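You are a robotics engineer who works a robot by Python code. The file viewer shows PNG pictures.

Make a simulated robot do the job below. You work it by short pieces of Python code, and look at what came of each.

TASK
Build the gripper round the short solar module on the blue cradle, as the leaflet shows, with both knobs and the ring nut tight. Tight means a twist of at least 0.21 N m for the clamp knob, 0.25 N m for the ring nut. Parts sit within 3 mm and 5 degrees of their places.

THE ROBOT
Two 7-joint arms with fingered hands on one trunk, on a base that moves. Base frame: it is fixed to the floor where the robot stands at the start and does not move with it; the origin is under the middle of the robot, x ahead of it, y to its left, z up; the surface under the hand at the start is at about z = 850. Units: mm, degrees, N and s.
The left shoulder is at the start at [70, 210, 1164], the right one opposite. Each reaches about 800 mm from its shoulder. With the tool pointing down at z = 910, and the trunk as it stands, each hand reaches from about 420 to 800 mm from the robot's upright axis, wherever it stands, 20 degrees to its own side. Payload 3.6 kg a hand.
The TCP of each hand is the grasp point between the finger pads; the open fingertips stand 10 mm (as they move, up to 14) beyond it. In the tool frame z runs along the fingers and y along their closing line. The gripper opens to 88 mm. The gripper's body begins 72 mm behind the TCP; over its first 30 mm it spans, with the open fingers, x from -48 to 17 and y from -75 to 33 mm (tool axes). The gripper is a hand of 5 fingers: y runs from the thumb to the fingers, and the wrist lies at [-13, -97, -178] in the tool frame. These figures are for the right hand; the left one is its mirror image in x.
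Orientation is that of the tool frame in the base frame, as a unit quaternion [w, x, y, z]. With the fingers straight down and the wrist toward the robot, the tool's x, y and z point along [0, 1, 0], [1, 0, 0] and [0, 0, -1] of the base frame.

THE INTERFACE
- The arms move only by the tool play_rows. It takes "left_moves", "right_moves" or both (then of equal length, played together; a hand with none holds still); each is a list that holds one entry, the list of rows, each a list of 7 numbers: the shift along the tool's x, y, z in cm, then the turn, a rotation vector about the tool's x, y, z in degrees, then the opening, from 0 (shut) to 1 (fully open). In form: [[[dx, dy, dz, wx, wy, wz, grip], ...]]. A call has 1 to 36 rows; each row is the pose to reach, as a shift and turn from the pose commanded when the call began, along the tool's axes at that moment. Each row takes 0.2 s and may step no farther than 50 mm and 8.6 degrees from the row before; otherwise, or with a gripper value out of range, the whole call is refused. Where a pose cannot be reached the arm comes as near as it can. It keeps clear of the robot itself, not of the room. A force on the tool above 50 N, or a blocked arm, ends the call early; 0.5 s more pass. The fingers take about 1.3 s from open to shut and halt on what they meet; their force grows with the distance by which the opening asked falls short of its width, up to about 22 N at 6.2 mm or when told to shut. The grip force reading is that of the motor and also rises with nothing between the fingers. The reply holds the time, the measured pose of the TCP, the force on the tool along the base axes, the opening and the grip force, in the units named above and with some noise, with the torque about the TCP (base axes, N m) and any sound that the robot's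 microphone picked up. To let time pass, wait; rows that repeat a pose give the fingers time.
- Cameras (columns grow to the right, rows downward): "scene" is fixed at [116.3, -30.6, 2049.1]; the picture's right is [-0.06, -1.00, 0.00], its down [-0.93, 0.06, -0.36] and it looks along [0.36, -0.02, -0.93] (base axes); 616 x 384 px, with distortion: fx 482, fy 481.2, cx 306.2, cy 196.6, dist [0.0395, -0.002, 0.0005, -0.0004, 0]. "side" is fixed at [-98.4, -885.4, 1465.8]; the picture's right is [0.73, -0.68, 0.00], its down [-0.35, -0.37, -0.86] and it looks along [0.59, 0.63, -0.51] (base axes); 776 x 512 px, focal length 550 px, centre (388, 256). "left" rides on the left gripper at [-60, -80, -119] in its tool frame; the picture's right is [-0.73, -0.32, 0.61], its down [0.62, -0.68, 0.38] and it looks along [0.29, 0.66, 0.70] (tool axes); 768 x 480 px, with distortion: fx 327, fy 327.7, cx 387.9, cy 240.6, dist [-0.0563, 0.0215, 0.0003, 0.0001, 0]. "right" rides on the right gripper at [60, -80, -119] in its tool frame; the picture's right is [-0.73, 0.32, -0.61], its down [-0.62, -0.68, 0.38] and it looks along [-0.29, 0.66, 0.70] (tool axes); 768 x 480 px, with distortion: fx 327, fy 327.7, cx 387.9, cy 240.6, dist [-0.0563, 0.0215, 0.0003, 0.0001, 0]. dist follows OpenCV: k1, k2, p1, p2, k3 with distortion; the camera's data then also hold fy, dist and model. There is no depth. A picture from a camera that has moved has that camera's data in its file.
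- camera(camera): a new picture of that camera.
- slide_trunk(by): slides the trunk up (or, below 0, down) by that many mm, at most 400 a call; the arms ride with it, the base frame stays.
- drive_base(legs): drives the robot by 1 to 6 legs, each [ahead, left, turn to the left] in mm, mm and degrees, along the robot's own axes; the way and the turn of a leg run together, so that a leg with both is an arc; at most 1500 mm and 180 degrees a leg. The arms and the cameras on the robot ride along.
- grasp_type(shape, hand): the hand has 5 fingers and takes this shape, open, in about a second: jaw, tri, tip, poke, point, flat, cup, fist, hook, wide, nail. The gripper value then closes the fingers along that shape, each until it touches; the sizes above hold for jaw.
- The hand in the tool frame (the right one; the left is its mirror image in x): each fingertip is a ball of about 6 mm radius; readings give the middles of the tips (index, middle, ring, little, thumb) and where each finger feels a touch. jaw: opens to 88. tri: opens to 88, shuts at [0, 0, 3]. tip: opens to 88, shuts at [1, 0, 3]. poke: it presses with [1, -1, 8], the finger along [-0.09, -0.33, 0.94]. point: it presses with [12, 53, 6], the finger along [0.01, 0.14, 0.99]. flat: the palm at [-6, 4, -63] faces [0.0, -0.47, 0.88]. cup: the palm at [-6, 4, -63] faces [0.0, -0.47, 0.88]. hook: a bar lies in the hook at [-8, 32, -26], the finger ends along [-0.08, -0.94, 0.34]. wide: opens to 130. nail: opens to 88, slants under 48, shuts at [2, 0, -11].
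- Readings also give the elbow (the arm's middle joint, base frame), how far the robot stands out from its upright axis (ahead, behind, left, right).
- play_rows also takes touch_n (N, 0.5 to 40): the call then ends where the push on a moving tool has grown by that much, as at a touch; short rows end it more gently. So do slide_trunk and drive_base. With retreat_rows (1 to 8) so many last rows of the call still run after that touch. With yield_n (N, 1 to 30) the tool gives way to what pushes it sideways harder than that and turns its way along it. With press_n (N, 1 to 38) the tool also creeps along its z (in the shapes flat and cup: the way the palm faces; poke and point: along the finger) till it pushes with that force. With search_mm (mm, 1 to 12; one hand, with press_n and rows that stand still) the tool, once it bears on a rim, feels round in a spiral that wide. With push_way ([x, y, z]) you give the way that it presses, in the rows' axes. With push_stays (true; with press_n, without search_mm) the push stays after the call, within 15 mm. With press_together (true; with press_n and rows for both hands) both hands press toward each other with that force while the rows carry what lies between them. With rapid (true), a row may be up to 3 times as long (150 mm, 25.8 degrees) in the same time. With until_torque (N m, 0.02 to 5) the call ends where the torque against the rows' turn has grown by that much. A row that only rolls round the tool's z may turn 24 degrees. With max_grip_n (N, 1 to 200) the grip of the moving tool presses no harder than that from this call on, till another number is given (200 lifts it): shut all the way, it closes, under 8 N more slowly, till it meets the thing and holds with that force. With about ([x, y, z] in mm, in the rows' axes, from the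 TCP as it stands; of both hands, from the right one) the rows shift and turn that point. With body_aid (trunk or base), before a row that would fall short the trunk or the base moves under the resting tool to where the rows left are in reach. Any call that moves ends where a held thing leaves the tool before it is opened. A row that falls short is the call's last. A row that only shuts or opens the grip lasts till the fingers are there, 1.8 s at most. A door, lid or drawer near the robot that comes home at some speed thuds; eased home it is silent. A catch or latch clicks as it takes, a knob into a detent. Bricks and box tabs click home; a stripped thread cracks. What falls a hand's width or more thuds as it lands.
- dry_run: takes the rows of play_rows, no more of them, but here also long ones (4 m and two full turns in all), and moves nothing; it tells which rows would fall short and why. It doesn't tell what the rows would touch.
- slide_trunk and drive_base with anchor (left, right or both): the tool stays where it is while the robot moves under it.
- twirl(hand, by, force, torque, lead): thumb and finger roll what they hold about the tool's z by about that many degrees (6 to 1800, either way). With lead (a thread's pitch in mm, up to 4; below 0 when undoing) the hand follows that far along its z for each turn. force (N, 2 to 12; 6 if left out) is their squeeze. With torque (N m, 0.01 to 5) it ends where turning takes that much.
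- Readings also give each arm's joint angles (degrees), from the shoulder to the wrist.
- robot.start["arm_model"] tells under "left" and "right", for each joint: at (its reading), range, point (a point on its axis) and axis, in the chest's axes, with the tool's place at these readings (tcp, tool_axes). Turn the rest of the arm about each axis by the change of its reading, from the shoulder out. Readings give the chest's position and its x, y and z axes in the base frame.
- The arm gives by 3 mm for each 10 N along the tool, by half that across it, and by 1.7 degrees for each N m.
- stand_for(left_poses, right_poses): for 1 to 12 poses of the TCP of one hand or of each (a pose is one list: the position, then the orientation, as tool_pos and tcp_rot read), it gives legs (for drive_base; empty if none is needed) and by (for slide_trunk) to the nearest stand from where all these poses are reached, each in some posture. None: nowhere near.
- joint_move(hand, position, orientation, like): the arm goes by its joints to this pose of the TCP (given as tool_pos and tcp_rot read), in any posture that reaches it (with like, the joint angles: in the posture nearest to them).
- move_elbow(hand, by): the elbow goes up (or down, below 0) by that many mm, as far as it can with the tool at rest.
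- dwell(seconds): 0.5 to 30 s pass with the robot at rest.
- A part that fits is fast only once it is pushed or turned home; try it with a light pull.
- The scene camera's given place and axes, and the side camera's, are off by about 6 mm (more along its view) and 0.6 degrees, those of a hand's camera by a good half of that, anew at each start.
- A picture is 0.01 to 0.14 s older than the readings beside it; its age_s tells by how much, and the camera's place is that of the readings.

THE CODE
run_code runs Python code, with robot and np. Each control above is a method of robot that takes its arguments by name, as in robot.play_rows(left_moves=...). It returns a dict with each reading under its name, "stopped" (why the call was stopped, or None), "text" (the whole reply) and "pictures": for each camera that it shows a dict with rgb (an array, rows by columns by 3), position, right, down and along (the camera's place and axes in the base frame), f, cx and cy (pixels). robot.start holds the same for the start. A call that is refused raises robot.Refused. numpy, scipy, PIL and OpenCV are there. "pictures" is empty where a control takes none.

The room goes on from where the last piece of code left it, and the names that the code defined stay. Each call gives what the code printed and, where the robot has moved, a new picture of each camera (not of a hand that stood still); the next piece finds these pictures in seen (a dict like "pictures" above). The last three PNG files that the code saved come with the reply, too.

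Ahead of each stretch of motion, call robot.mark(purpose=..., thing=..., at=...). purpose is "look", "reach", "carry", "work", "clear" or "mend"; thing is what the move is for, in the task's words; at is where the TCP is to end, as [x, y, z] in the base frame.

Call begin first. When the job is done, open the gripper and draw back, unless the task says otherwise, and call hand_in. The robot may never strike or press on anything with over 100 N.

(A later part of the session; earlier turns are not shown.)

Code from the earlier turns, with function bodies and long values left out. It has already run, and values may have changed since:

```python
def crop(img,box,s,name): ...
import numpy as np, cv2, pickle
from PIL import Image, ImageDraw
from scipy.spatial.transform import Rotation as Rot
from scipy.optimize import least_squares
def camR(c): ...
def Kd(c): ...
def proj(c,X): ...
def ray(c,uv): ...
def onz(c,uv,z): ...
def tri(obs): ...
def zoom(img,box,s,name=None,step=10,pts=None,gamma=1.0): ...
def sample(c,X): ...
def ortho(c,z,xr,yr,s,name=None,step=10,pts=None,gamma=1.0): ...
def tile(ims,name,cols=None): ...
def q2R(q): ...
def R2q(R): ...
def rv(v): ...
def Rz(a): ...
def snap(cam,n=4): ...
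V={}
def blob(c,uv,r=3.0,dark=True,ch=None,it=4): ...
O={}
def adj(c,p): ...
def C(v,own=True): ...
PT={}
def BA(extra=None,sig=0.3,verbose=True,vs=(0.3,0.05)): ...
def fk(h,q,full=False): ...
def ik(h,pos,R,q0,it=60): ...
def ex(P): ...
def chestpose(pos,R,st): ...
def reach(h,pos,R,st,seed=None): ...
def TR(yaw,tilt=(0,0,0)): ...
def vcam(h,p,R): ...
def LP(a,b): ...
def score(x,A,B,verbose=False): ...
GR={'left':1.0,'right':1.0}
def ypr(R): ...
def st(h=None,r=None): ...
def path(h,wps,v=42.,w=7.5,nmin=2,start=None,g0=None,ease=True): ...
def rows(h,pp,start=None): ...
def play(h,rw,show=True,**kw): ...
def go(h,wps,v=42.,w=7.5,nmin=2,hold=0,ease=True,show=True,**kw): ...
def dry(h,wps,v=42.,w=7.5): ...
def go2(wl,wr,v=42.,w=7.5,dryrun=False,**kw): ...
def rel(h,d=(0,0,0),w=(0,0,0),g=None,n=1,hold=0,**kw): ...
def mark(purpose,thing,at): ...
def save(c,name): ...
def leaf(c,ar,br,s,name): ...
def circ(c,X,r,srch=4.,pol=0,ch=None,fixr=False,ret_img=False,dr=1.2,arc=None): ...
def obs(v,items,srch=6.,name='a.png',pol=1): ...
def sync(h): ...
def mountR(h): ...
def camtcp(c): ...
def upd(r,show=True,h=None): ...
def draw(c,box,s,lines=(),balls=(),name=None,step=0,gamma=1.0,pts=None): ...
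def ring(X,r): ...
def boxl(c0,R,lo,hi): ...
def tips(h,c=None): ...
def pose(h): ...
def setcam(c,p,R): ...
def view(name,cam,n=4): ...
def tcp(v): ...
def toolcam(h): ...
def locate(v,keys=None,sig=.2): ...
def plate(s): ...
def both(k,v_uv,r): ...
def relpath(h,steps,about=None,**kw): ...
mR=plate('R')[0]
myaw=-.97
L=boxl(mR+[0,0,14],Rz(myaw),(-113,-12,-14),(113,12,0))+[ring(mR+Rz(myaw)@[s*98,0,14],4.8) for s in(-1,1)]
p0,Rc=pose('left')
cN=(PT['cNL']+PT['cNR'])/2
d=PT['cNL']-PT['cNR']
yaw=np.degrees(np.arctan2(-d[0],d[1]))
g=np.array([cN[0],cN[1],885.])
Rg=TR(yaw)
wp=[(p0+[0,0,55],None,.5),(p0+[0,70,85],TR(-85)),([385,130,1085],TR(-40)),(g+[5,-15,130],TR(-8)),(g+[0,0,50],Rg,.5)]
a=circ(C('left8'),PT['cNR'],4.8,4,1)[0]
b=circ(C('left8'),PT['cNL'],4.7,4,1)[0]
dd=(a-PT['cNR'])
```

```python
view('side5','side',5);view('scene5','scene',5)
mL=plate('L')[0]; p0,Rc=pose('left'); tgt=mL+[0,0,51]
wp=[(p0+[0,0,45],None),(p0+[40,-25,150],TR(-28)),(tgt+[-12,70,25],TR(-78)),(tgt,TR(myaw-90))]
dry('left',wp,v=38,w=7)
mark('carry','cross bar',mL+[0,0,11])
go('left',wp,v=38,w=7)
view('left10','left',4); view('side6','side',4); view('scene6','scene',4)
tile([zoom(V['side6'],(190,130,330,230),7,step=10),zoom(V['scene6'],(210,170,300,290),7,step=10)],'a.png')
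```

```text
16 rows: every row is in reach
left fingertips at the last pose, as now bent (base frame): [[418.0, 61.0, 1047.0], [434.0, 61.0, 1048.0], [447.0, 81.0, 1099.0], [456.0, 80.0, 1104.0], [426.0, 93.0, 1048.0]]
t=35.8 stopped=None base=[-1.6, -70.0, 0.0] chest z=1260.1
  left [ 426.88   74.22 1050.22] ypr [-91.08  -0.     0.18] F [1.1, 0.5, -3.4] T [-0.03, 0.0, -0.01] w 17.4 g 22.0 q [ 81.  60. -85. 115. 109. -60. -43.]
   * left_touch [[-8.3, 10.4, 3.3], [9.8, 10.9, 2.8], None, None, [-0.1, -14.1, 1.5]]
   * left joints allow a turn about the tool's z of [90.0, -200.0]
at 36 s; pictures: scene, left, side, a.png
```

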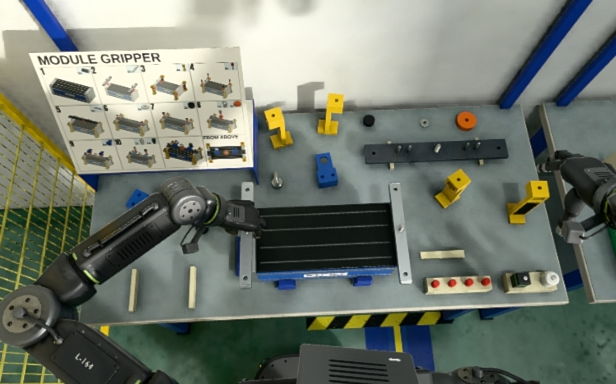

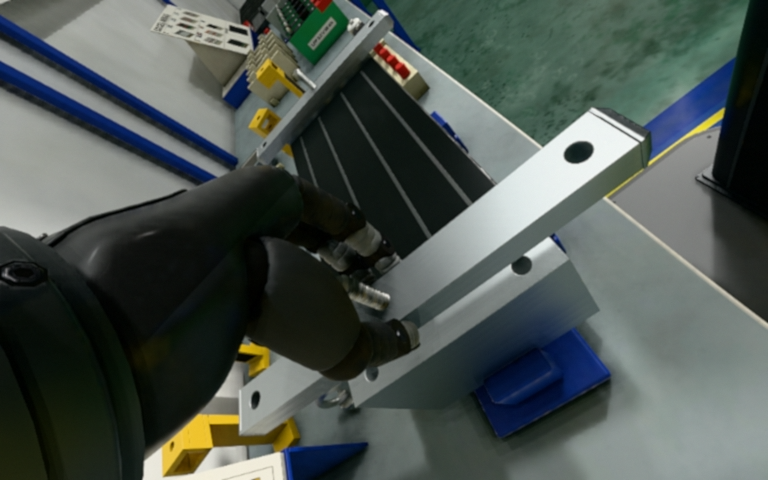

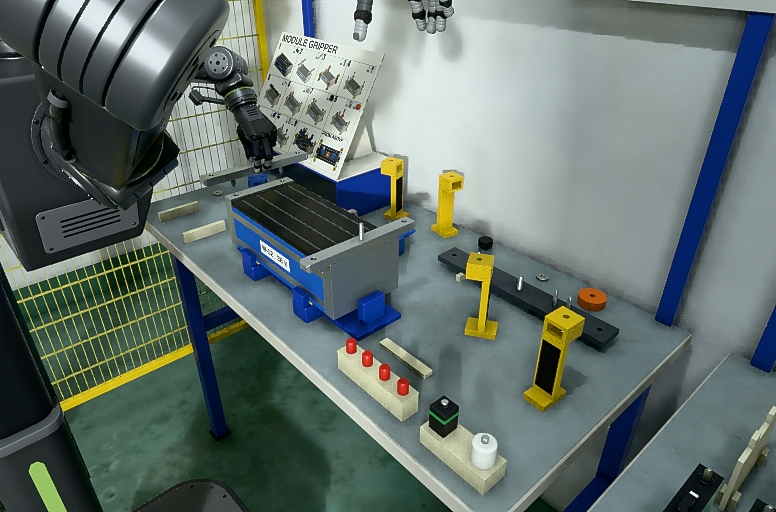

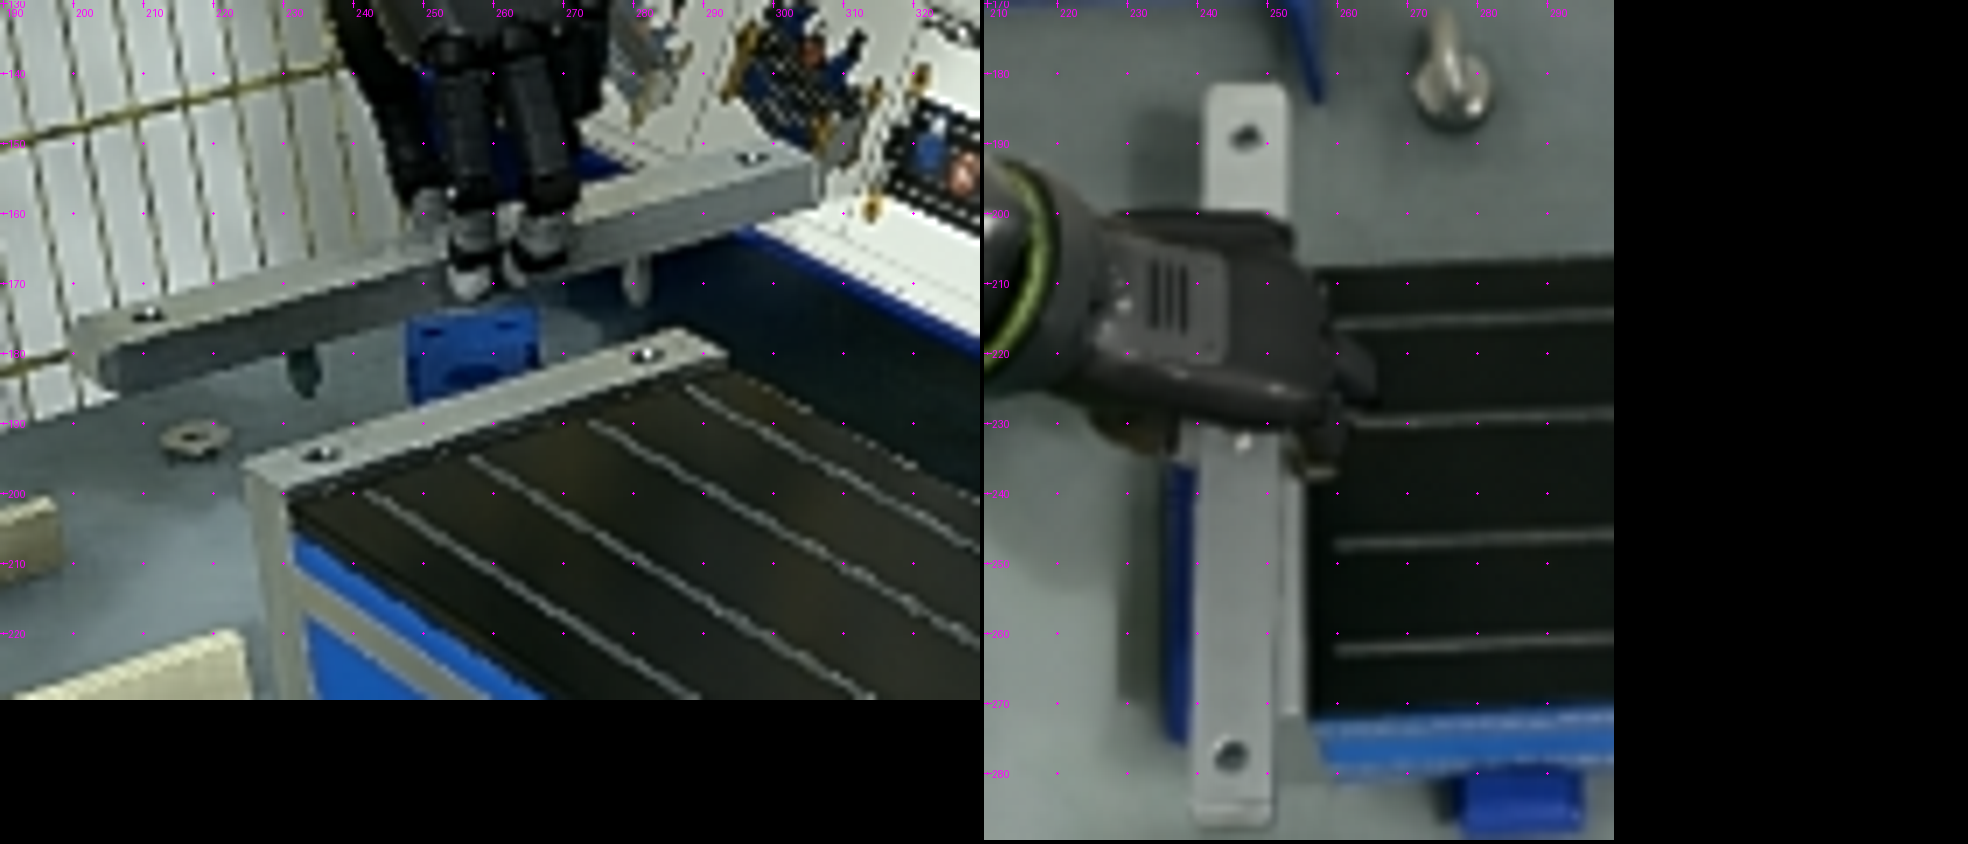

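```python
obs('left10',dict(mLN=4.9,mLF=4.8),srch=3,name='b.png')
both('B2n',dict(left10=(578,152),side6=(210.7,174.4),scene6=(244.7,277.5)),4.7)
both('B2f',dict(left10=(255,399.5),side6=(296.8,152),scene6=(246.8,189)),4.7)
both('BRn',dict(side5=(313.3,259),scene5=(404.5,275)),4.7)
both('BRf',dict(side5=(403.6,221.7),scene5=(394.5,189.5)),4.7)
BA(ex,verbose=2)
for k in('B2n','B2f','BRn','BRf','mLN','mLF'): print(k,PT[k])
d=PT['B2f']-PT['B2n']; b=(PT['B2n']+PT['B2f'])/2; by=np.degrees(np.arctan2(d[1],d[0]));bp=np.degrees(np.arcsin(d[2]/196)); print(b,np.linalg.norm(d),by,bp,plate('L'),tcp('left10')[0])
Rb=rv([0,0,by])@rv([0,-bp,0])
L=boxl(b,Rb,(-113,-12,-14),(113,12,0))+[ring(b+Rb@[s*55,0,-34],2) for s in(-1,1)]+[ring(b+[0,0,30],3),ring(b,3)]
tile([draw(C('side6'),(190,130,330,230),7,L),draw(C('left10'),(330,90,650,360),3,L)],'a.png')
```

```text
left10 mLN [372.71  75.2  999.57] d [-0.02 -0.01  0.  ] r 5.15 rms 0.30
left10 mLF [483.1   73.34 999.78] d [ 0.5  -0.37  0.  ] r 4.91 rms 0.08
scene [ 0.81  0.89 10.99 -0.16  0.1  -0.02] +- [2.07 2.22 1.99 0.12 0.11 0.09]
side [ 4.53 -0.38  1.73  0.   -0.26 -0.15] +- [1.76 1.83 2.49 0.08 0.09 0.1 ]
left [ 1.53  1.13  2.55 -0.11  0.5   0.  ] +- [0.87 0.78 0.99 0.12 0.14 0.1 ]
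right [ 2.2  -1.17  0.37 -0.08  0.28 -0.31] +- [1.33 1.2  1.31 0.13 0.12 0.1 ]
scene0 rms 0.17  {}
side0 rms 0.21  {'mLF': [np.float64(0.2), np.float64(1.0)]}
left0 rms 0.06 [ 0.58  0.98 -0.22 -0.06  0.11  0.06] {}
right0 rms 0.07 [ 0.29  0.28  0.38 -0.03  0.01 -0.03] {}
left2 rms 0.03 [ 0.06 -0.33  0.02  0.02  0.   -0.02] {}
right2 rms 0.09 [ 0.07 -0.47 -0.35  0.01  0.03 -0.02] {}
left3 rms 0.02 [-0.29 -0.26  0.79  0.02 -0.02 -0.01] {}
left4 rms 0.02 [-0.89 -0.37 -0.2  -0.   -0.03 -0.02] {}
left6 rms 0.04 [-0.18 -0.47 -0.56  0.01 -0.01  0.01] {}
left8 rms 0.03 [ 0.41  0.31 -0.02 -0.01  0.02 -0.01] {}
left10 rms 0.04 [ 0.25  0.27  0.48 -0.    0.01 -0.01] {}
B2n [ 329.43   78.64 1051.91]
B2f [ 525.96   71.67 1052.13]
BRn [ 324.58 -258.41 1015.55]
BRf [ 520.63 -262.53 1015.46]
mLN [372.91  75.59 999.54]
mLF [482.65  73.87 999.82]
[ 427.69   75.16 1052.02] 196.6538652427848 -2.0337920362731716 0.0653153553349985 (array([427.78,  74.73, 999.68]), np.float64(-1.0582894712830542), np.float64(-0.9012537002526072)) [ 426.99   74.18 1049.62]
at 36 s; pictures: b.png, a.png
```

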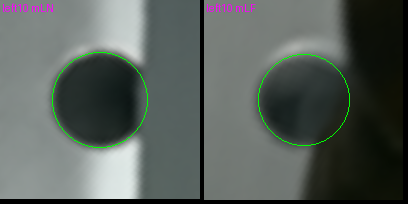

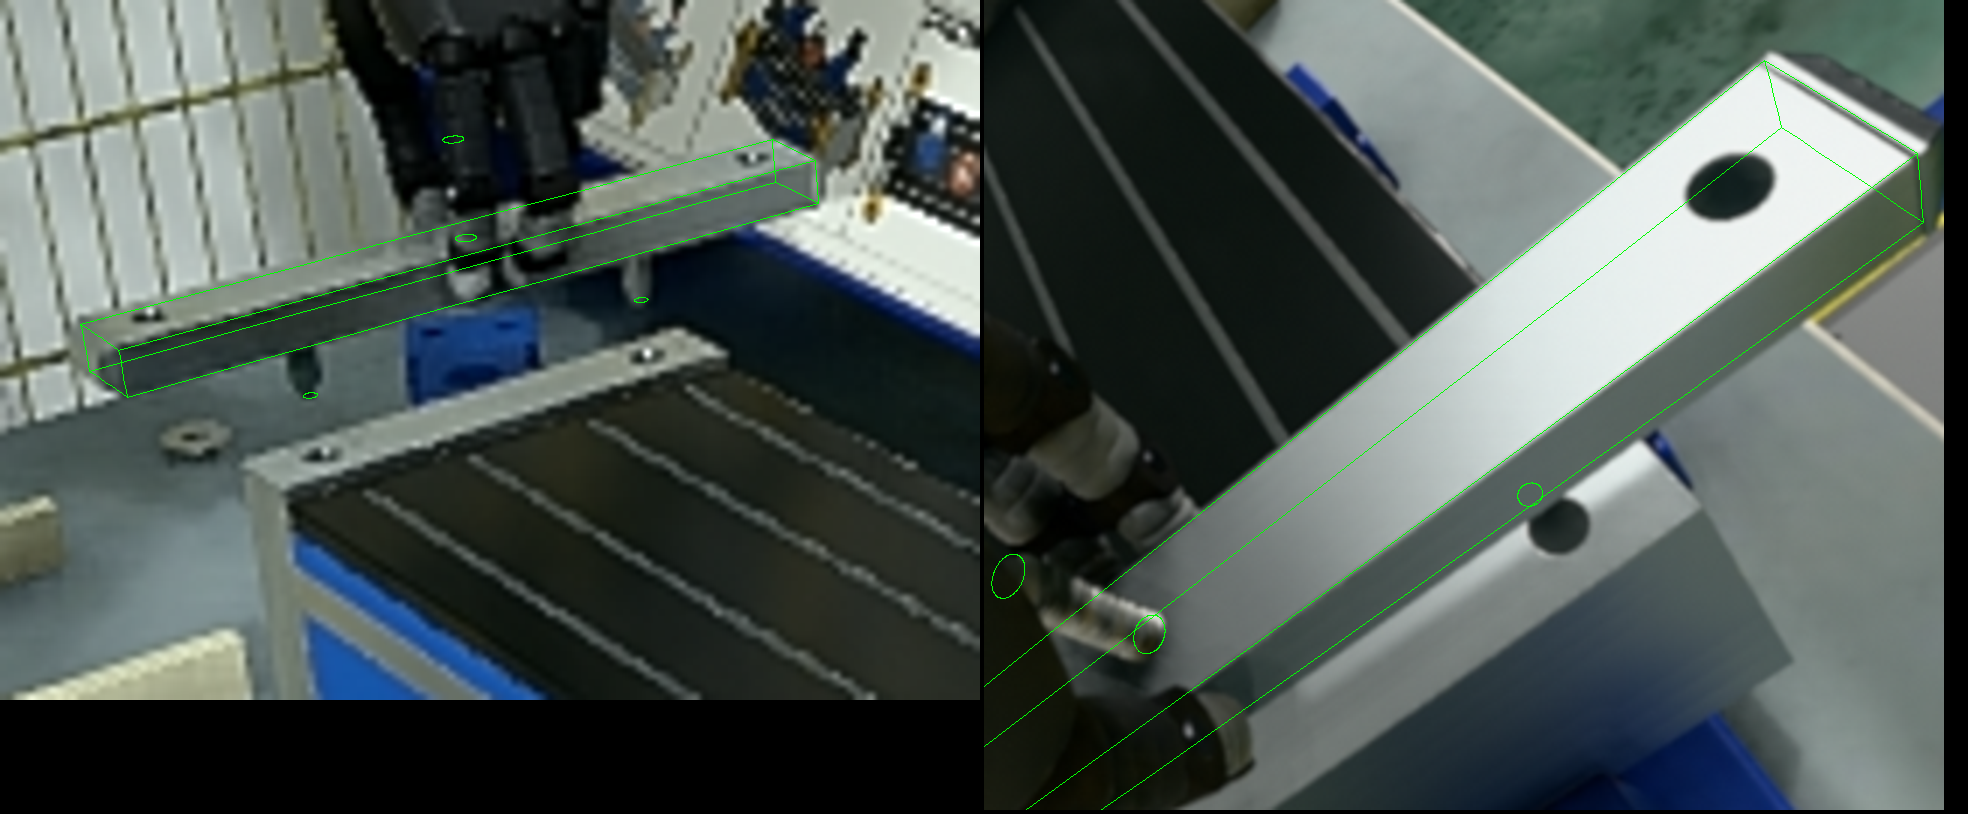

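```python
mL=plate('L')[0]; dd=mL-b; w=[-1.5,0,-.98-by]
relpath('left',[([dd[0],dd[1],-z],w) for z in(6,13,20,27,34,42)],about=b,touch_n=10)
view('left11','left',3);view('side7','side',4)
L=boxl(mL+[0,0,16],Rz(myaw),(-113,-12,-16),(113,12,0))+[ring(mL+Rz(myaw)@[s*98,0,16],4.8) for s in(-1,1)]
tile([draw(C('side7'),(190,130,330,230),7,L),draw(C('left11'),(330,90,650,360),3,L)],'a.png')
```

```text
t=37.9 stopped=None base=[-1.6, -70.0, 0.0] chest z=1260.3
  left [ 426.65   73.44 1010.8 ] ypr [-89.88  -1.65  -0.08] F [1.8, 0.3, 4.0] T [0.07, -0.02, -0.02] w 16.8 g 22.0 q [ 75.  60. -86. 114. 106. -55. -46.]
   * left_touch [[-7.8, 11.1, 2.8], [9.6, 11.2, 2.7], None, None, [0.7, -13.6, 2.3]]
   * left joints allow a turn about the tool's z of [140.0, -90.0]
at 38 s; pictures: scene, left, side, a.png
```

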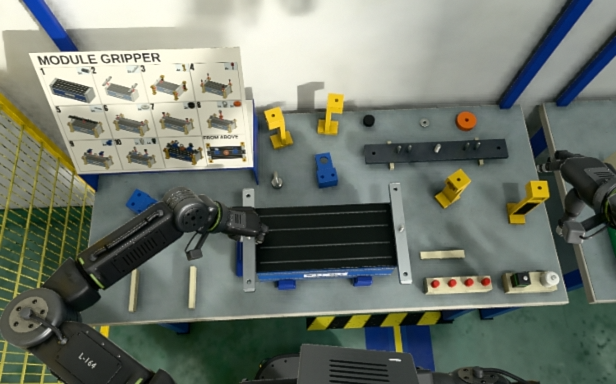

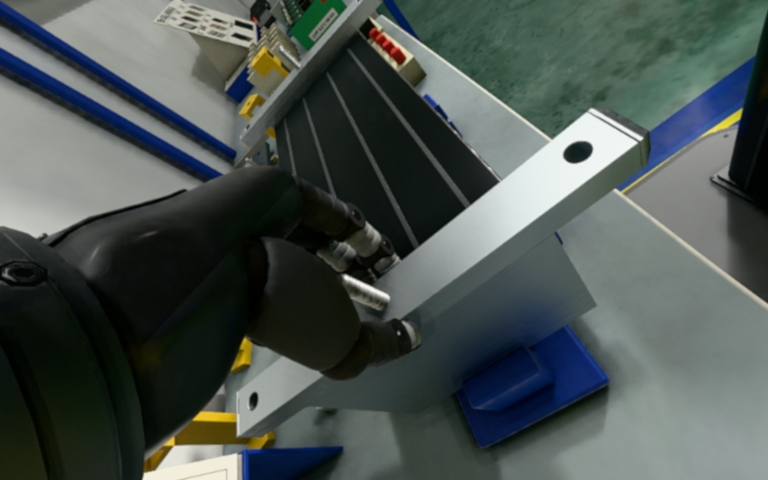

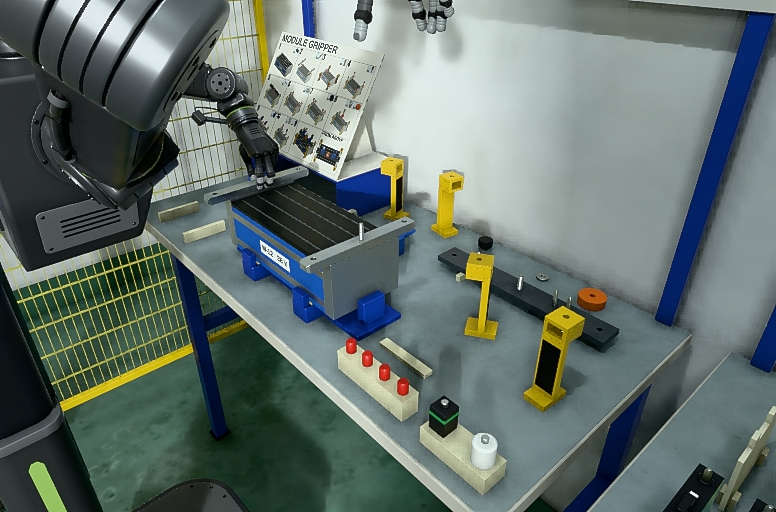

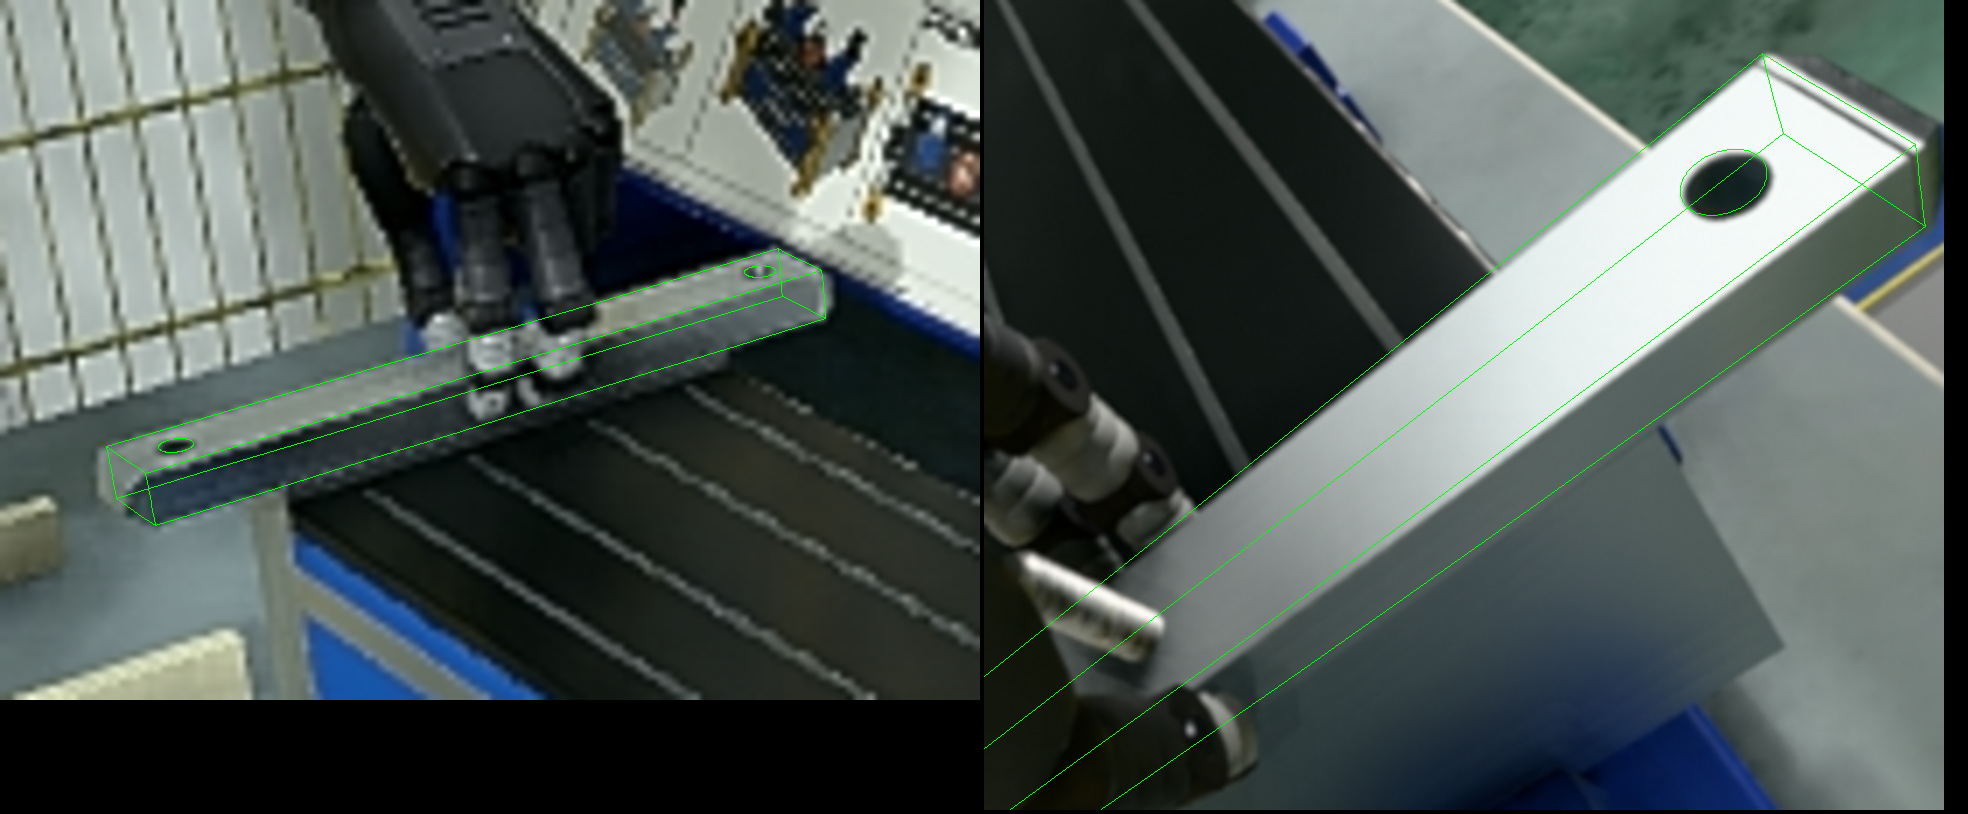

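```python
ims=[]
for k,vs in dict(J1=['scene2','left0','left2','right0'],J2=['scene2','left0','right2','right0'],J3=['scene2','side2','right2','right0'],J4=['scene2','side2','right2','scene0']).items():
    X=PT[k]; print(k,X)
    for v in vs: ims.append(ortho(C(v),X[2],(X[0]-40,X[0]+40),(X[1]-40,X[1]+40),4,step=10,pts=[X]))
tile(ims,'a.png',4)
```

```text
J1 [743.58  10.44 995.61]
J2 [ 777.41 -149.92  995.62]
J3 [ 543.53 -417.58  995.62]
J4 [ 511.46 -600.31  995.53]
at 38 s; pictures: a.png
```

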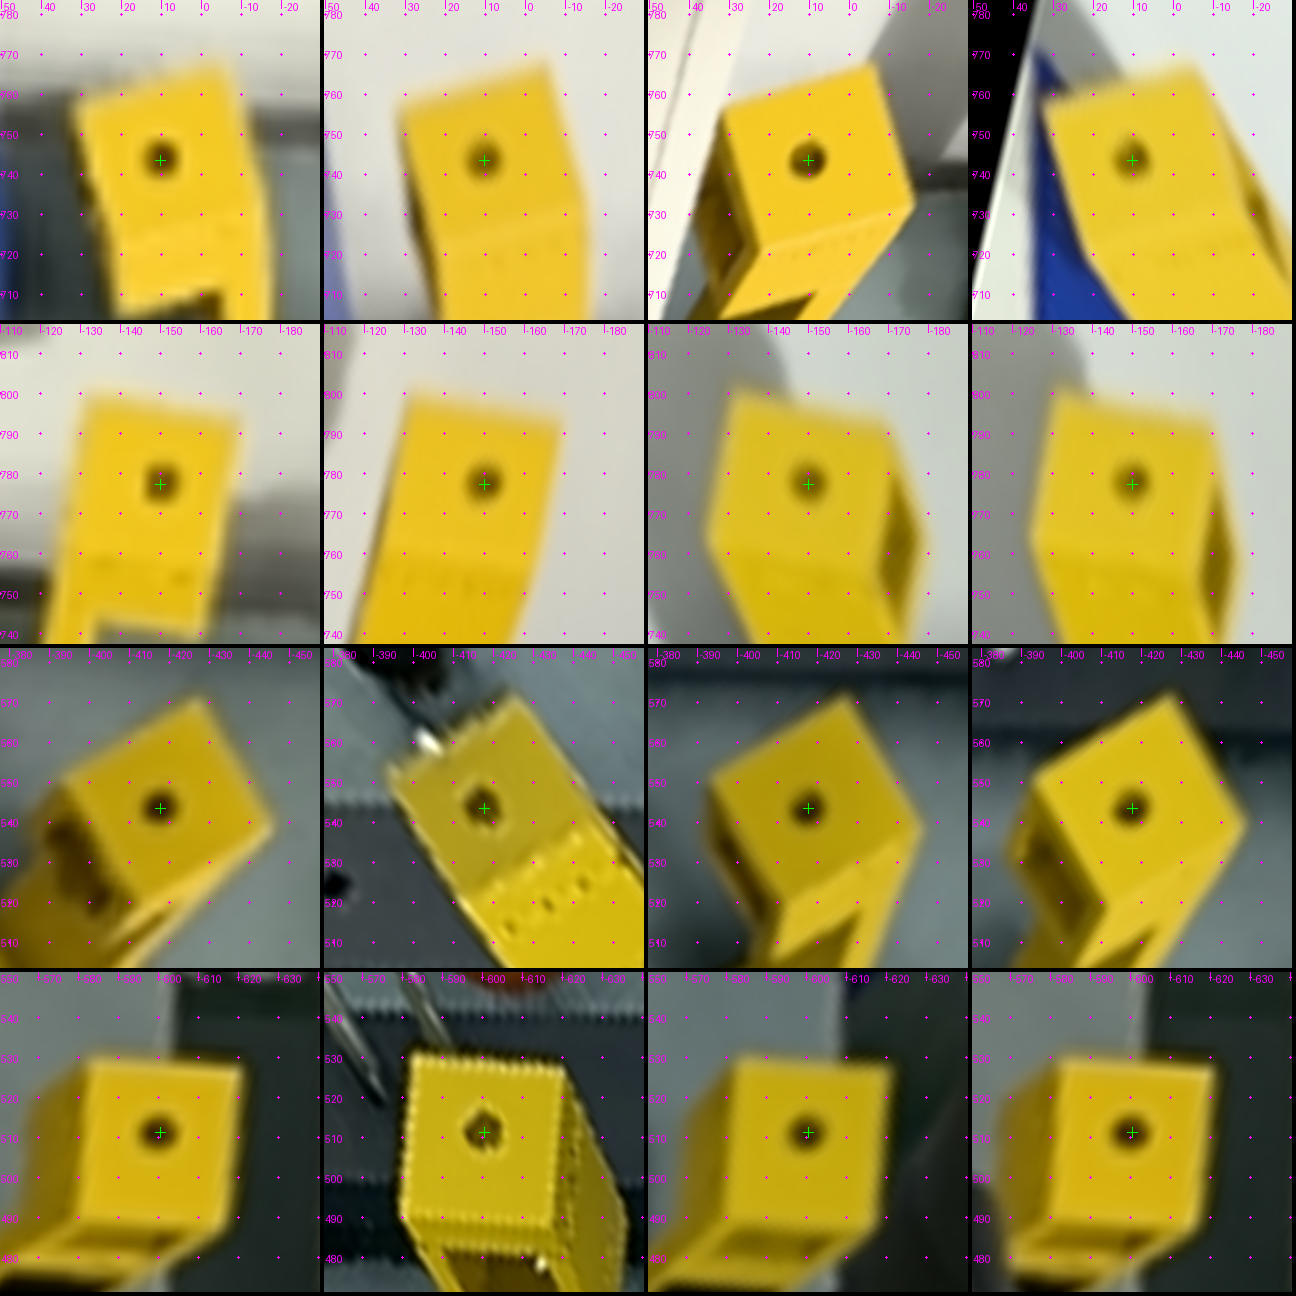

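```python
JH=dict(J1=-74.7,J2=79.6,J3=-58.,J4=175.5)
p0,Rc=pose('left')
mark('clear','cross bar',[410,310,1110])
relpath('left',[([0,0,1],[0,0,0],.2),([0,0,2],[0,0,0],.5)],show=False)
upd(robot.grasp_type(shape='tri',hand='right'),False); GR['right']=1.0
def jgrip(k,yawoff=90): 
    return PT[k]+Rz(JH[k])@[6,0,-12],TR(JH[k]+yawoff)
g,Rg=jgrip('J3'); print(g,ypr(Rg))
wl=[(p0+[0,0,55],None,.5),(p0+[-5,70,90],TR(-85),.5),([410,310,1110],TR(-60),.5)]
wr=[(g+[-25,0,150],TR(JH['J3']+85),.8),(g+[0,0,60],Rg,.75)]
go2(wl,wr,dryrun=True)
mark('reach','jaw',g)
go2(wl,wr)
view('right3','right',4);view('left12','left',4);view('side8','side',4);view('scene8','scene',4)
```

```text
[ 546.71 -422.67  983.62] [32.  0.  0.]
11 every row is in reach
left fingertips at the last pose, as now bent (base frame): [[417.0, 282.0, 1106.0], [430.0, 290.0, 1107.0], [424.0, 326.0, 1157.0], [432.0, 331.0, 1162.0], [395.0, 335.0, 1107.0]]
right fingertips at the last pose, as now bent (base frame): [[584.0, -390.0, 1042.0], [592.0, -401.0, 1041.0], [552.0, -443.0, 1088.0], [556.0, -452.0, 1092.0], [504.0, -448.0, 1042.0]]
t=43.5 stopped=None base=[-1.6, -70.0, 0.0] chest z=1263.1
  left [ 412.15  311.69 1110.49] ypr [-60.24  -0.19   0.34] F [0.1, -0.2, -0.2] T [0.02, 0.01, 0.0] w 44.2 g 0.0 q [ 81.  93. -77. 108. 119. -68. -50.]
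  right [ 545.02 -422.44 1043.29] ypr [32.    0.02 -0.11] F [-1.1, -0.2, -1.3] T [-0.03, -0.03, 0.02] w 68.1 g 0.0 q [-51. 117.  29.  95. 122. -29. -24.]
   * left joints allow a turn about the tool's z of [20.0, -80.0]
   * right joints allow a turn about the tool's z of [10.0, -50.0]
at 43 s; pictures: scene, right, left, side
```

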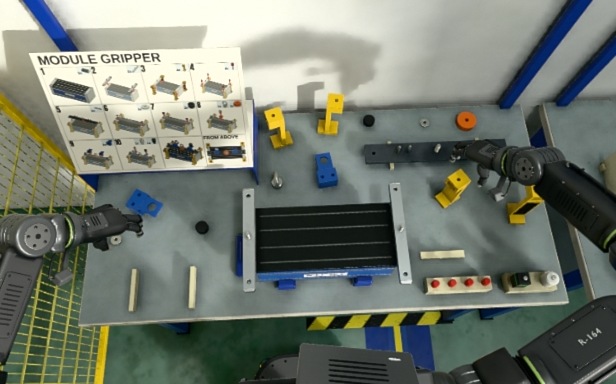

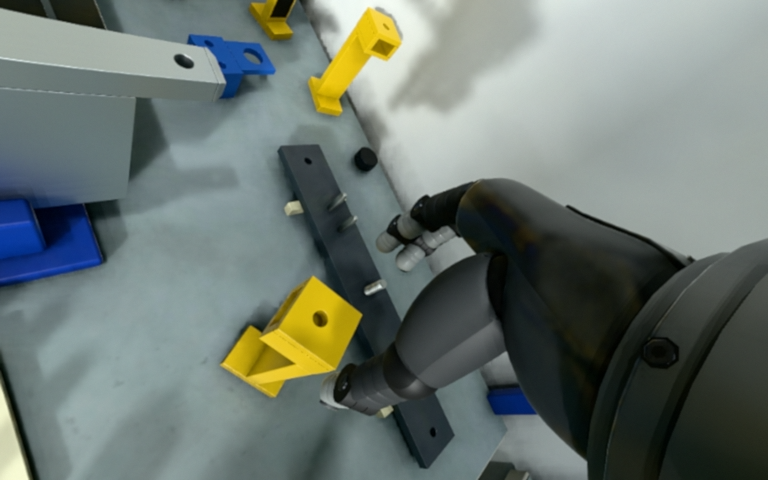

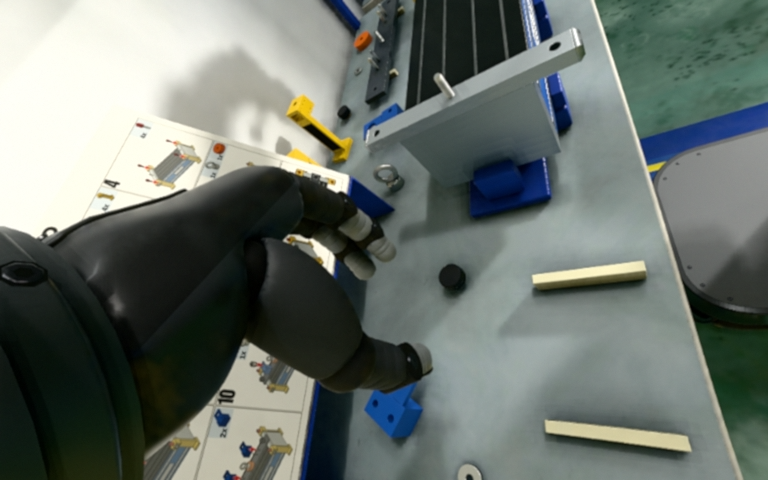

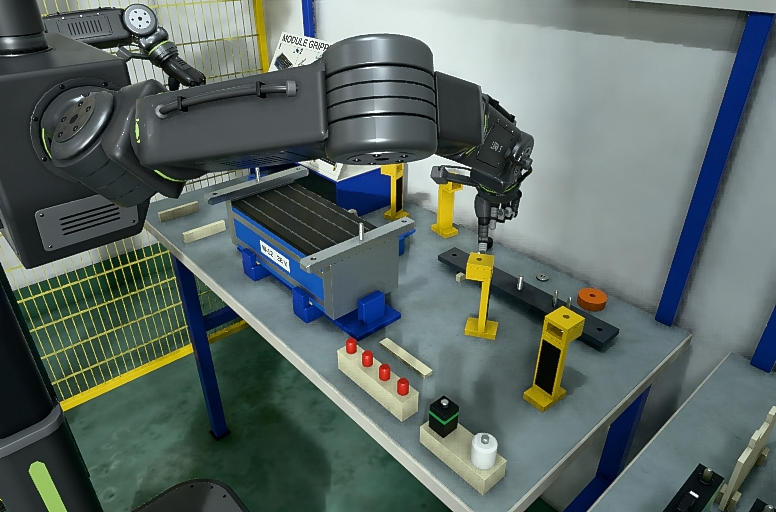

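```python
both('BLn',dict(left12=(555,46),side8=(215,193.6),scene8=(247.5,279)),4.7)
both('BLf',dict(left12=(376,134),side8=(298,168.5),scene8=(248.3,194.5)),4.7)
ims=obs('right3',dict(J3=4.3,J2=4.3,BRf=4.7,bL=4,bR=4),srch=4,name=None)
PT['k2a']=onz(C('scene0'),O['scene0']['k2a'],890);PT['k2b']=onz(C('scene0'),O['scene0']['k2b'],890)
ims+=obs('left12',dict(k2a=4,k2b=4),srch=4,name=None)
tile(ims,'b.png')
def ex(P):
    r=[(P[k][2]-P['mRF'][2])/0.2 for k in('mRN','mLF','mLN')]+[(P[k][2]-P['J1'][2])/0.2 for k in('J2','J3','J4')]+[(P['bL'][2]-P['bR'][2])/.2,(P['wL'][2]-852.5)/1.5,(P['wL'][2]-P['wR'][2])/.7]
    r+=[(P[k][2]-P['BRf'][2])/0.25 for k in('BRn','BLf','BLn')]+[(P[k][2]-P['k1a'][2])/0.25 for k in('k1b','k2a','k2b')]
    return r
BA(ex,verbose=2)
for k in('BLn','BLf','BRn','BRf','J1','J2','J3','J4','bL','bR','k1a','k2a','mRF','wL'): print(k,PT[k])
def jawL(X,R):
    return boxl(X,R,(-17.5,-19,-30),(22.5,19,0))+boxl(X,R,(12.5,-19,-136),(22.5,19,-30))+boxl(X,R,(-10,-19,-146),(40,19,-136))
tile([draw(C('right3'),(200,260,380,410),5,jawL(PT['J3'],Rz(JH['J3']))),draw(C('side8'),(440,240,610,420),5,jawL(PT['J3'],Rz(JH['J3']))+jawL(PT['J4'],Rz(JH['J4'])))],'a.png')
```

```text
right3 J3 [ 543.02 -418.04  995.62] d [-0.52 -0.46  0.  ] r 4.66 rms 0.07
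right3 J2 [ 777.11 -150.12  995.62] d [-0.3 -0.2  0. ] r 4.57 rms 0.28
right3 BRf [ 520.15 -263.65 1015.46] d [-0.49 -1.12  0.  ] r 4.54 rms 0.20
right3 bL [ 682.62 -250.07  874.66] d [-0.64 -0.59  0.  ] r 4.28 rms 0.18
right3 bR [ 676.79 -585.18  874.65] d [-0.84 -0.38  0.  ] r 4.34 rms 0.24
left12 k2a [596.35 363.05 890.  ] d [ 0.49 -0.25  0.  ] r 4.07 rms 0.12
left12 k2b [571.65 376.86 890.  ] d [ 0.5  -0.03  0.  ] r 4.29 rms 0.13
scene [-0.56  0.53 10.94 -0.19  0.18  0.01] +- [1.8  2.02 1.74 0.1  0.09 0.08]
side [ 4.22 -0.51  1.26 -0.03 -0.23 -0.12] +- [1.66 1.66 2.1  0.07 0.08 0.08]
left [ 1.42  1.11  2.5  -0.08  0.56 -0.02] +- [0.85 0.75 0.96 0.11 0.11 0.09]
right [ 2.49 -1.57  0.15 -0.16  0.27 -0.31] +- [1.1  0.99 1.17 0.1  0.1  0.09]
scene0 rms 0.16  {}
side0 rms 0.28  {'mLF': [np.float64(0.2), np.float64(1.0)], 'BLf': [np.float64(0.3), np.float64(1.2)]}
left0 rms 0.07 [ 0.56  1.02 -0.12 -0.07  0.1   0.1 ] {}
right0 rms 0.07 [ 0.27  0.35  0.26 -0.03  0.02 -0.03] {}
left2 rms 0.02 [ 0.05 -0.2  -0.    0.01  0.   -0.01] {}
right2 rms 0.08 [ 0.16 -0.42 -0.43  0.01  0.03 -0.02] {}
left3 rms 0.02 [-0.23 -0.27  0.88  0.02 -0.02 -0.01] {}
left4 rms 0.02 [-0.76 -0.4  -0.12 -0.   -0.03 -0.01] {}
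left6 rms 0.04 [-0.17 -0.44 -0.53  0.02 -0.01  0.01] {}
left8 rms 0.03 [ 0.48  0.33  0.03 -0.01  0.02 -0.  ] {}
left10 rms 0.04 [ 0.2   0.4   0.62 -0.01  0.01 -0.01] {}
right3 rms 0.05 [-0.01 -0.11  0.11 -0.   -0.01 -0.  ] {}
left12 rms 0.05 [-0.13 -0.27 -0.37  0.01  0.   -0.05] {}
BLn [ 329.54   76.56 1015.18]
BLf [ 525.17   74.4  1015.43]
BRn [ 324.49 -258.5  1015.3 ]
BRf [ 520.58 -263.02 1015.29]
J1 [743.5    9.97 995.55]
J2 [ 777.23 -150.37  995.58]
J3 [ 543.35 -417.95  995.55]
J4 [ 511.08 -600.81  995.52]
bL [ 682.99 -249.99  874.56]
bR [ 677.1  -585.51  874.57]
k1a [ 616.27 -106.33  889.47]
k2a [596.21 362.7  889.48]
mRF [ 476.55 -261.71  999.37]
wL [491.92 426.48 852.69]
at 43 s; pictures: b.png, a.png
```

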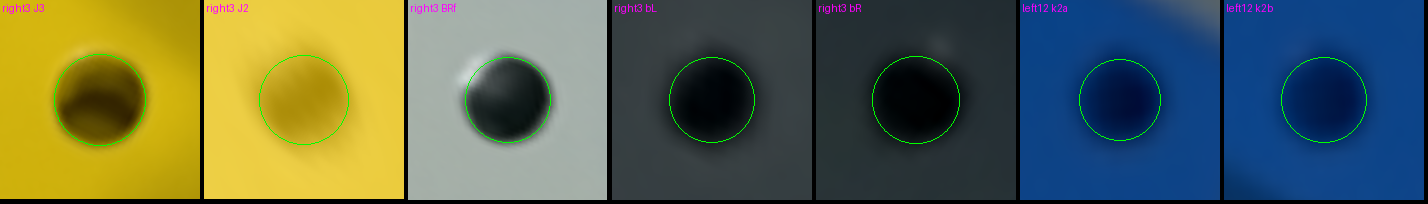

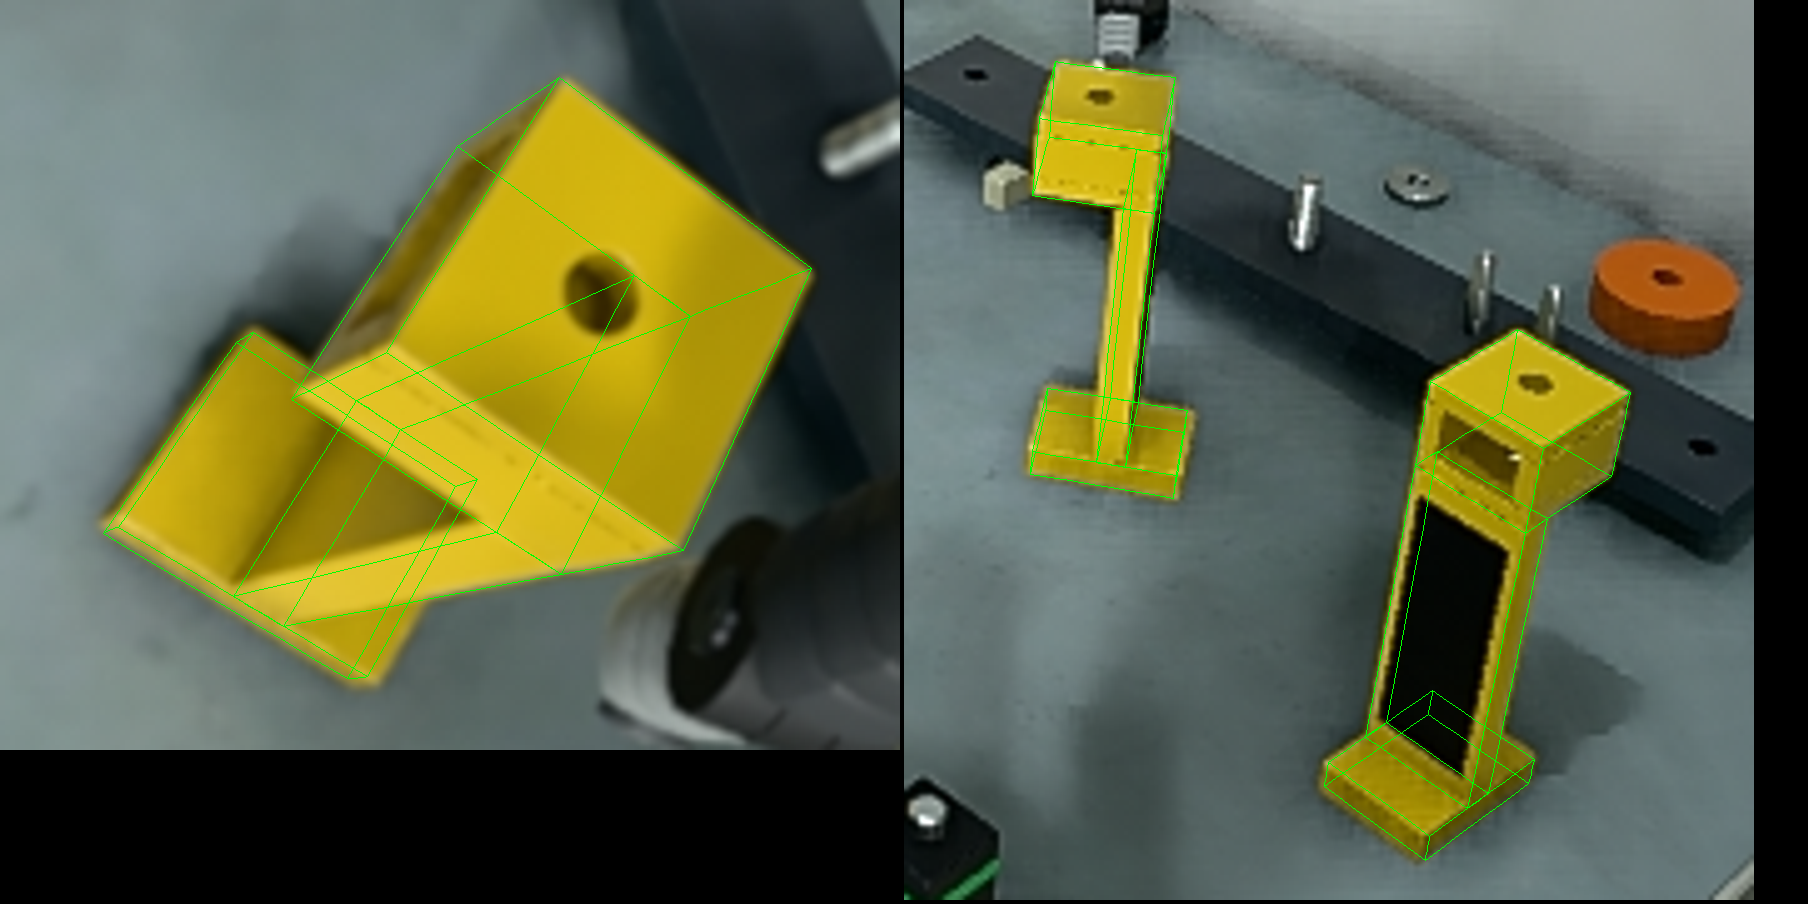

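```python
lib9=r'''
JAW=[((-17.5,-19,-30),(22.5,19,0)),((10.5,-19,-136),(22.5,19,-30)),((-11,-19,-146),(42,19,-136))]
def modelL(M,X,R): return [l for lo,hi in M for l in boxl(X,R,lo,hi)]
def edgepts(M,step=3.,extra=()):
    P=[];T=[]
    for lo,hi in M:
        lo=np.array(lo,float);hi=np.array(hi,float)
        for a in range(3):
            b,c=[k for k in range(3) if k!=a]; n=max(2,int((hi[a]-lo[a])/step)); n=min(n,24)
            for vb in(lo[b],hi[b]):
                for vc in(lo[c],hi[c]):
                    for t in np.linspace(lo[a]+1.5,hi[a]-1.5,n):
                        p=np.zeros(3);p[a]=t;p[b]=vb;p[c]=vc; P.append(p);T.append(np.eye(3)[a])
    P=np.array(P);T=np.array(T); keep=np.ones(len(P),bool)
    def ins(Q): return np.any([np.all((Q>np.array(lo)-1e-6)&(Q<np.array(hi)+1e-6),1) for lo,hi in M],0)
    cnt=np.zeros(len(P))
    for i in(-.2,.2):
        for j in(-.2,.2): cnt+=ins(P+i*np.roll(T,1,1)+j*np.roll(T,2,1))
    keep=(cnt==1)
    P=P[keep];T=T[keep]
    for c0,r in extra:
        t=np.linspace(0,2*np.pi,20,endpoint=False)
        P=np.r_[P,np.array(c0)+r*np.c_[np.cos(t),np.sin(t),0*t]];T=np.r_[T,np.c_[-np.sin(t),np.cos(t),0*t]]
    return P,T
def visible(M,P,eye):
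    D=eye-P;D/=np.linalg.norm(D,axis=1)[:,None]; ok=np.ones(len(P),bool); D=np.where(np.abs(D)<1e-9,1e-9,D)
    for lo,hi in M:
        t1=(np.array(lo)+.15-P)/D;t2=(np.array(hi)-.15-P)/D
        tn=np.minimum(t1,t2).max(1);tf=np.maximum(t1,t2).min(1); ok&=~((tn<tf)&(tf>0))
    return ok
def yellow(a): return ((a[...,0]+a[...,1])/2-a[...,2]>0.45*(a[...,0]+a[...,1])/2)&(a[...,0]>45)
def bluish(a): return (a[...,2]>1.45*a[...,0]+8)
def fitmodel(M,X,R,views,col=None,extra=(),prior=(3,3,3,3,3,3),rng=(6,3,2,1.5,1.5),thr=8,sig=.35,ret=False):
    P,T=edgepts(M,extra=extra); X0=np.array(X,float);R0_=R.copy(); x=np.zeros(6); prior=np.array(prior,float)
    ps=lambda x:(X0+x[:3],rv(x[3:])@R0_)
    cams=[C(v) if isinstance(v,str) else v for v in views]
    for rg in rng:
        X,R=ps(x); data=[]
        for c in cams:
            ok=visible(M,P,R.T@(c['position']-X)); p=P[ok]; W=X+p@R.T
            uv=proj(c,W); tt=proj(c,W+T[ok]@R.T*.5)-uv; ln=np.linalg.norm(tt,axis=1); tt/=ln[:,None]; n=np.c_[-tt[:,1],tt[:,0]]
            k=rg if c['cam'] in('left','right') else max(1.2,rg*.45)
            s=np.arange(-k,k+.01,.25); img=np.asarray(c['rgb'],np.float32)
            def S(o):
                q=(uv[:,None]+n[:,None]*(s+o)[None,:,None]).astype(np.float32)
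                return sum(cv2.remap(img,q[...,0]+np.float32(j*tt[:,:1]),q[...,1]+np.float32(j*tt[:,1:]),cv2.INTER_LINEAR) for j in(-1,0,1))/3
            a,b=S(.7),S(-.7); G=np.linalg.norm(np.sqrt(a.clip(0))*16-np.sqrt(b.clip(0))*16,axis=-1)*0+np.linalg.norm(a-b,axis=-1)
            if col is not None: G=G*(col(S(1.8))|col(S(-1.8)))
            Gw=G*np.exp(-(s/k)**2*.5); i=Gw.argmax(1); mx=G[np.arange(len(i)),i]
            w=np.clip(G-.75*mx[:,None],0,None)*(np.abs(s[None]-s[i][:,None])<=1.3)+1e-9; e=(w*s).sum(1)/w.sum(1)
            good=(mx>thr)&(i>0)&(i<len(s)-1)&(uv[:,0]>3)&(uv[:,1]>3)&(uv[:,0]<img.shape[1]-4)&(uv[:,1]<img.shape[0]-4)
            data.append((c,p[good],n[good],(uv+n*e[:,None])[good],np.clip(mx[good]/40,.3,1)))
        def f(x):
            X,R=ps(x); r=[]
            for c,p,n,q,w in data:
                if len(p):
                    e=((proj(c,X+p@R.T)-q)*n).sum(1)/sig; cs=max(1.,rg*.8); r.append(w*.5*np.sign(e)*np.sqrt(cs*cs*np.log1p((e/cs)**2)))
            return np.concatenate(r+[x/prior])
        o=least_squares(f,x); x=o.x
    X,R=ps(x); sd=np.sqrt(np.diag(np.linalg.inv(o.jac.T@o.jac)))
    inf=[(len(p),round(float(np.median(np.abs(((proj(c,X+p@R.T)-q)*n).sum(1)))),2)) for c,p,n,q,w in data if len(p)]
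    print('fit',X,'rot',hpr(R),'sd',sd,inf)
    return X,R
def hpr(R):
    "heading, and tilt about base x, y"
    h=np.degrees(np.arctan2(R[1,0]-R[0,1],R[0,0]+R[1,1])); t=np.degrees(Rot.from_matrix(R@Rz(-h)).as_rotvec()); return np.r_[h,t[:2]]
def show(M,X,R,views,name='a.png',size=600,more=(),gamma=1.):
    ims=[]
    for v in views:
        c=C(v); L=modelL(M,X,R); uv=proj(c,np.concatenate(L)); m=(uv.min(0)+uv.max(0))/2; k=(uv.max(0)-uv.min(0)).max()*.7+8
        P,T=edgepts(M,1.); ok=visible(M,P,R.T@(c['position']-X))
        im=draw(c,(m[0]-k,m[1]-k,m[0]+k,m[1]+k),size/2/k,list(more),gamma=gamma); d=ImageDraw.Draw(im); o=np.array([round(m[0]-k),round(m[1]-k)])
        for q in (proj(c,X+P[ok]@R.T)-o+.5)*size/2/k: d.ellipse([q[0]-1,q[1]-1,q[0]+1,q[1]+1],fill=(255,0,255))
        ims.append(im)
    tile(ims,name)
JH0=[((0,0,0),4.6)]
'''
open('lib.py','a').write(lib9); exec(lib9)
for k,vs in dict(J1=['left0','left2','right0','right2','scene2','side2'],J2=['left0','right3','right2','scene2','side2'],J4=['right2','scene2','side2'],J3=['right3','side8','scene8']).items():
    X,R=fitmodel(JAW,PT[k],Rz(JH[k]),vs,yellow,JH0,rng=(3,2,1.5)); JH[k]=hpr(R)[0]
show(JAW,X,R,vs)
g,Rg=jgrip('J3'); print(g,tcp('right3')[0])
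```

```text
fit [743.26  10.2  995.73] rot [-74.16  -0.1   -0.36] sd [0.12 0.08 0.12 0.06 0.08 0.2 ] [(264, 0.3), (213, 0.26), (237, 0.35), (250, 0.27), (262, 0.21), (247, 0.28)]
fit [ 777.48 -150.2   995.41] rot [80.11 -0.06 -0.33] sd [0.19 0.12 0.12 0.08 0.1  0.26] [(265, 0.29), (254, 0.26), (251, 0.31), (253, 0.22), (253, 0.2)]
fit [ 510.57 -600.71  995.83] rot [175.13   0.12  -0.42] sd [0.17 0.11 0.16 0.09 0.12 0.29] [(251, 0.31), (256, 0.25), (253, 0.19)]
fit [ 543.59 -417.86  995.64] rot [-59.45   0.1   -0.08] sd [0.12 0.06 0.17 0.05 0.07 0.17] [(240, 0.21), (258, 0.18), (243, 0.22)]
[ 546.4  -423.12  983.55] [ 545.1  -422.32 1043.25]
at 43 s; pictures: a.png
```

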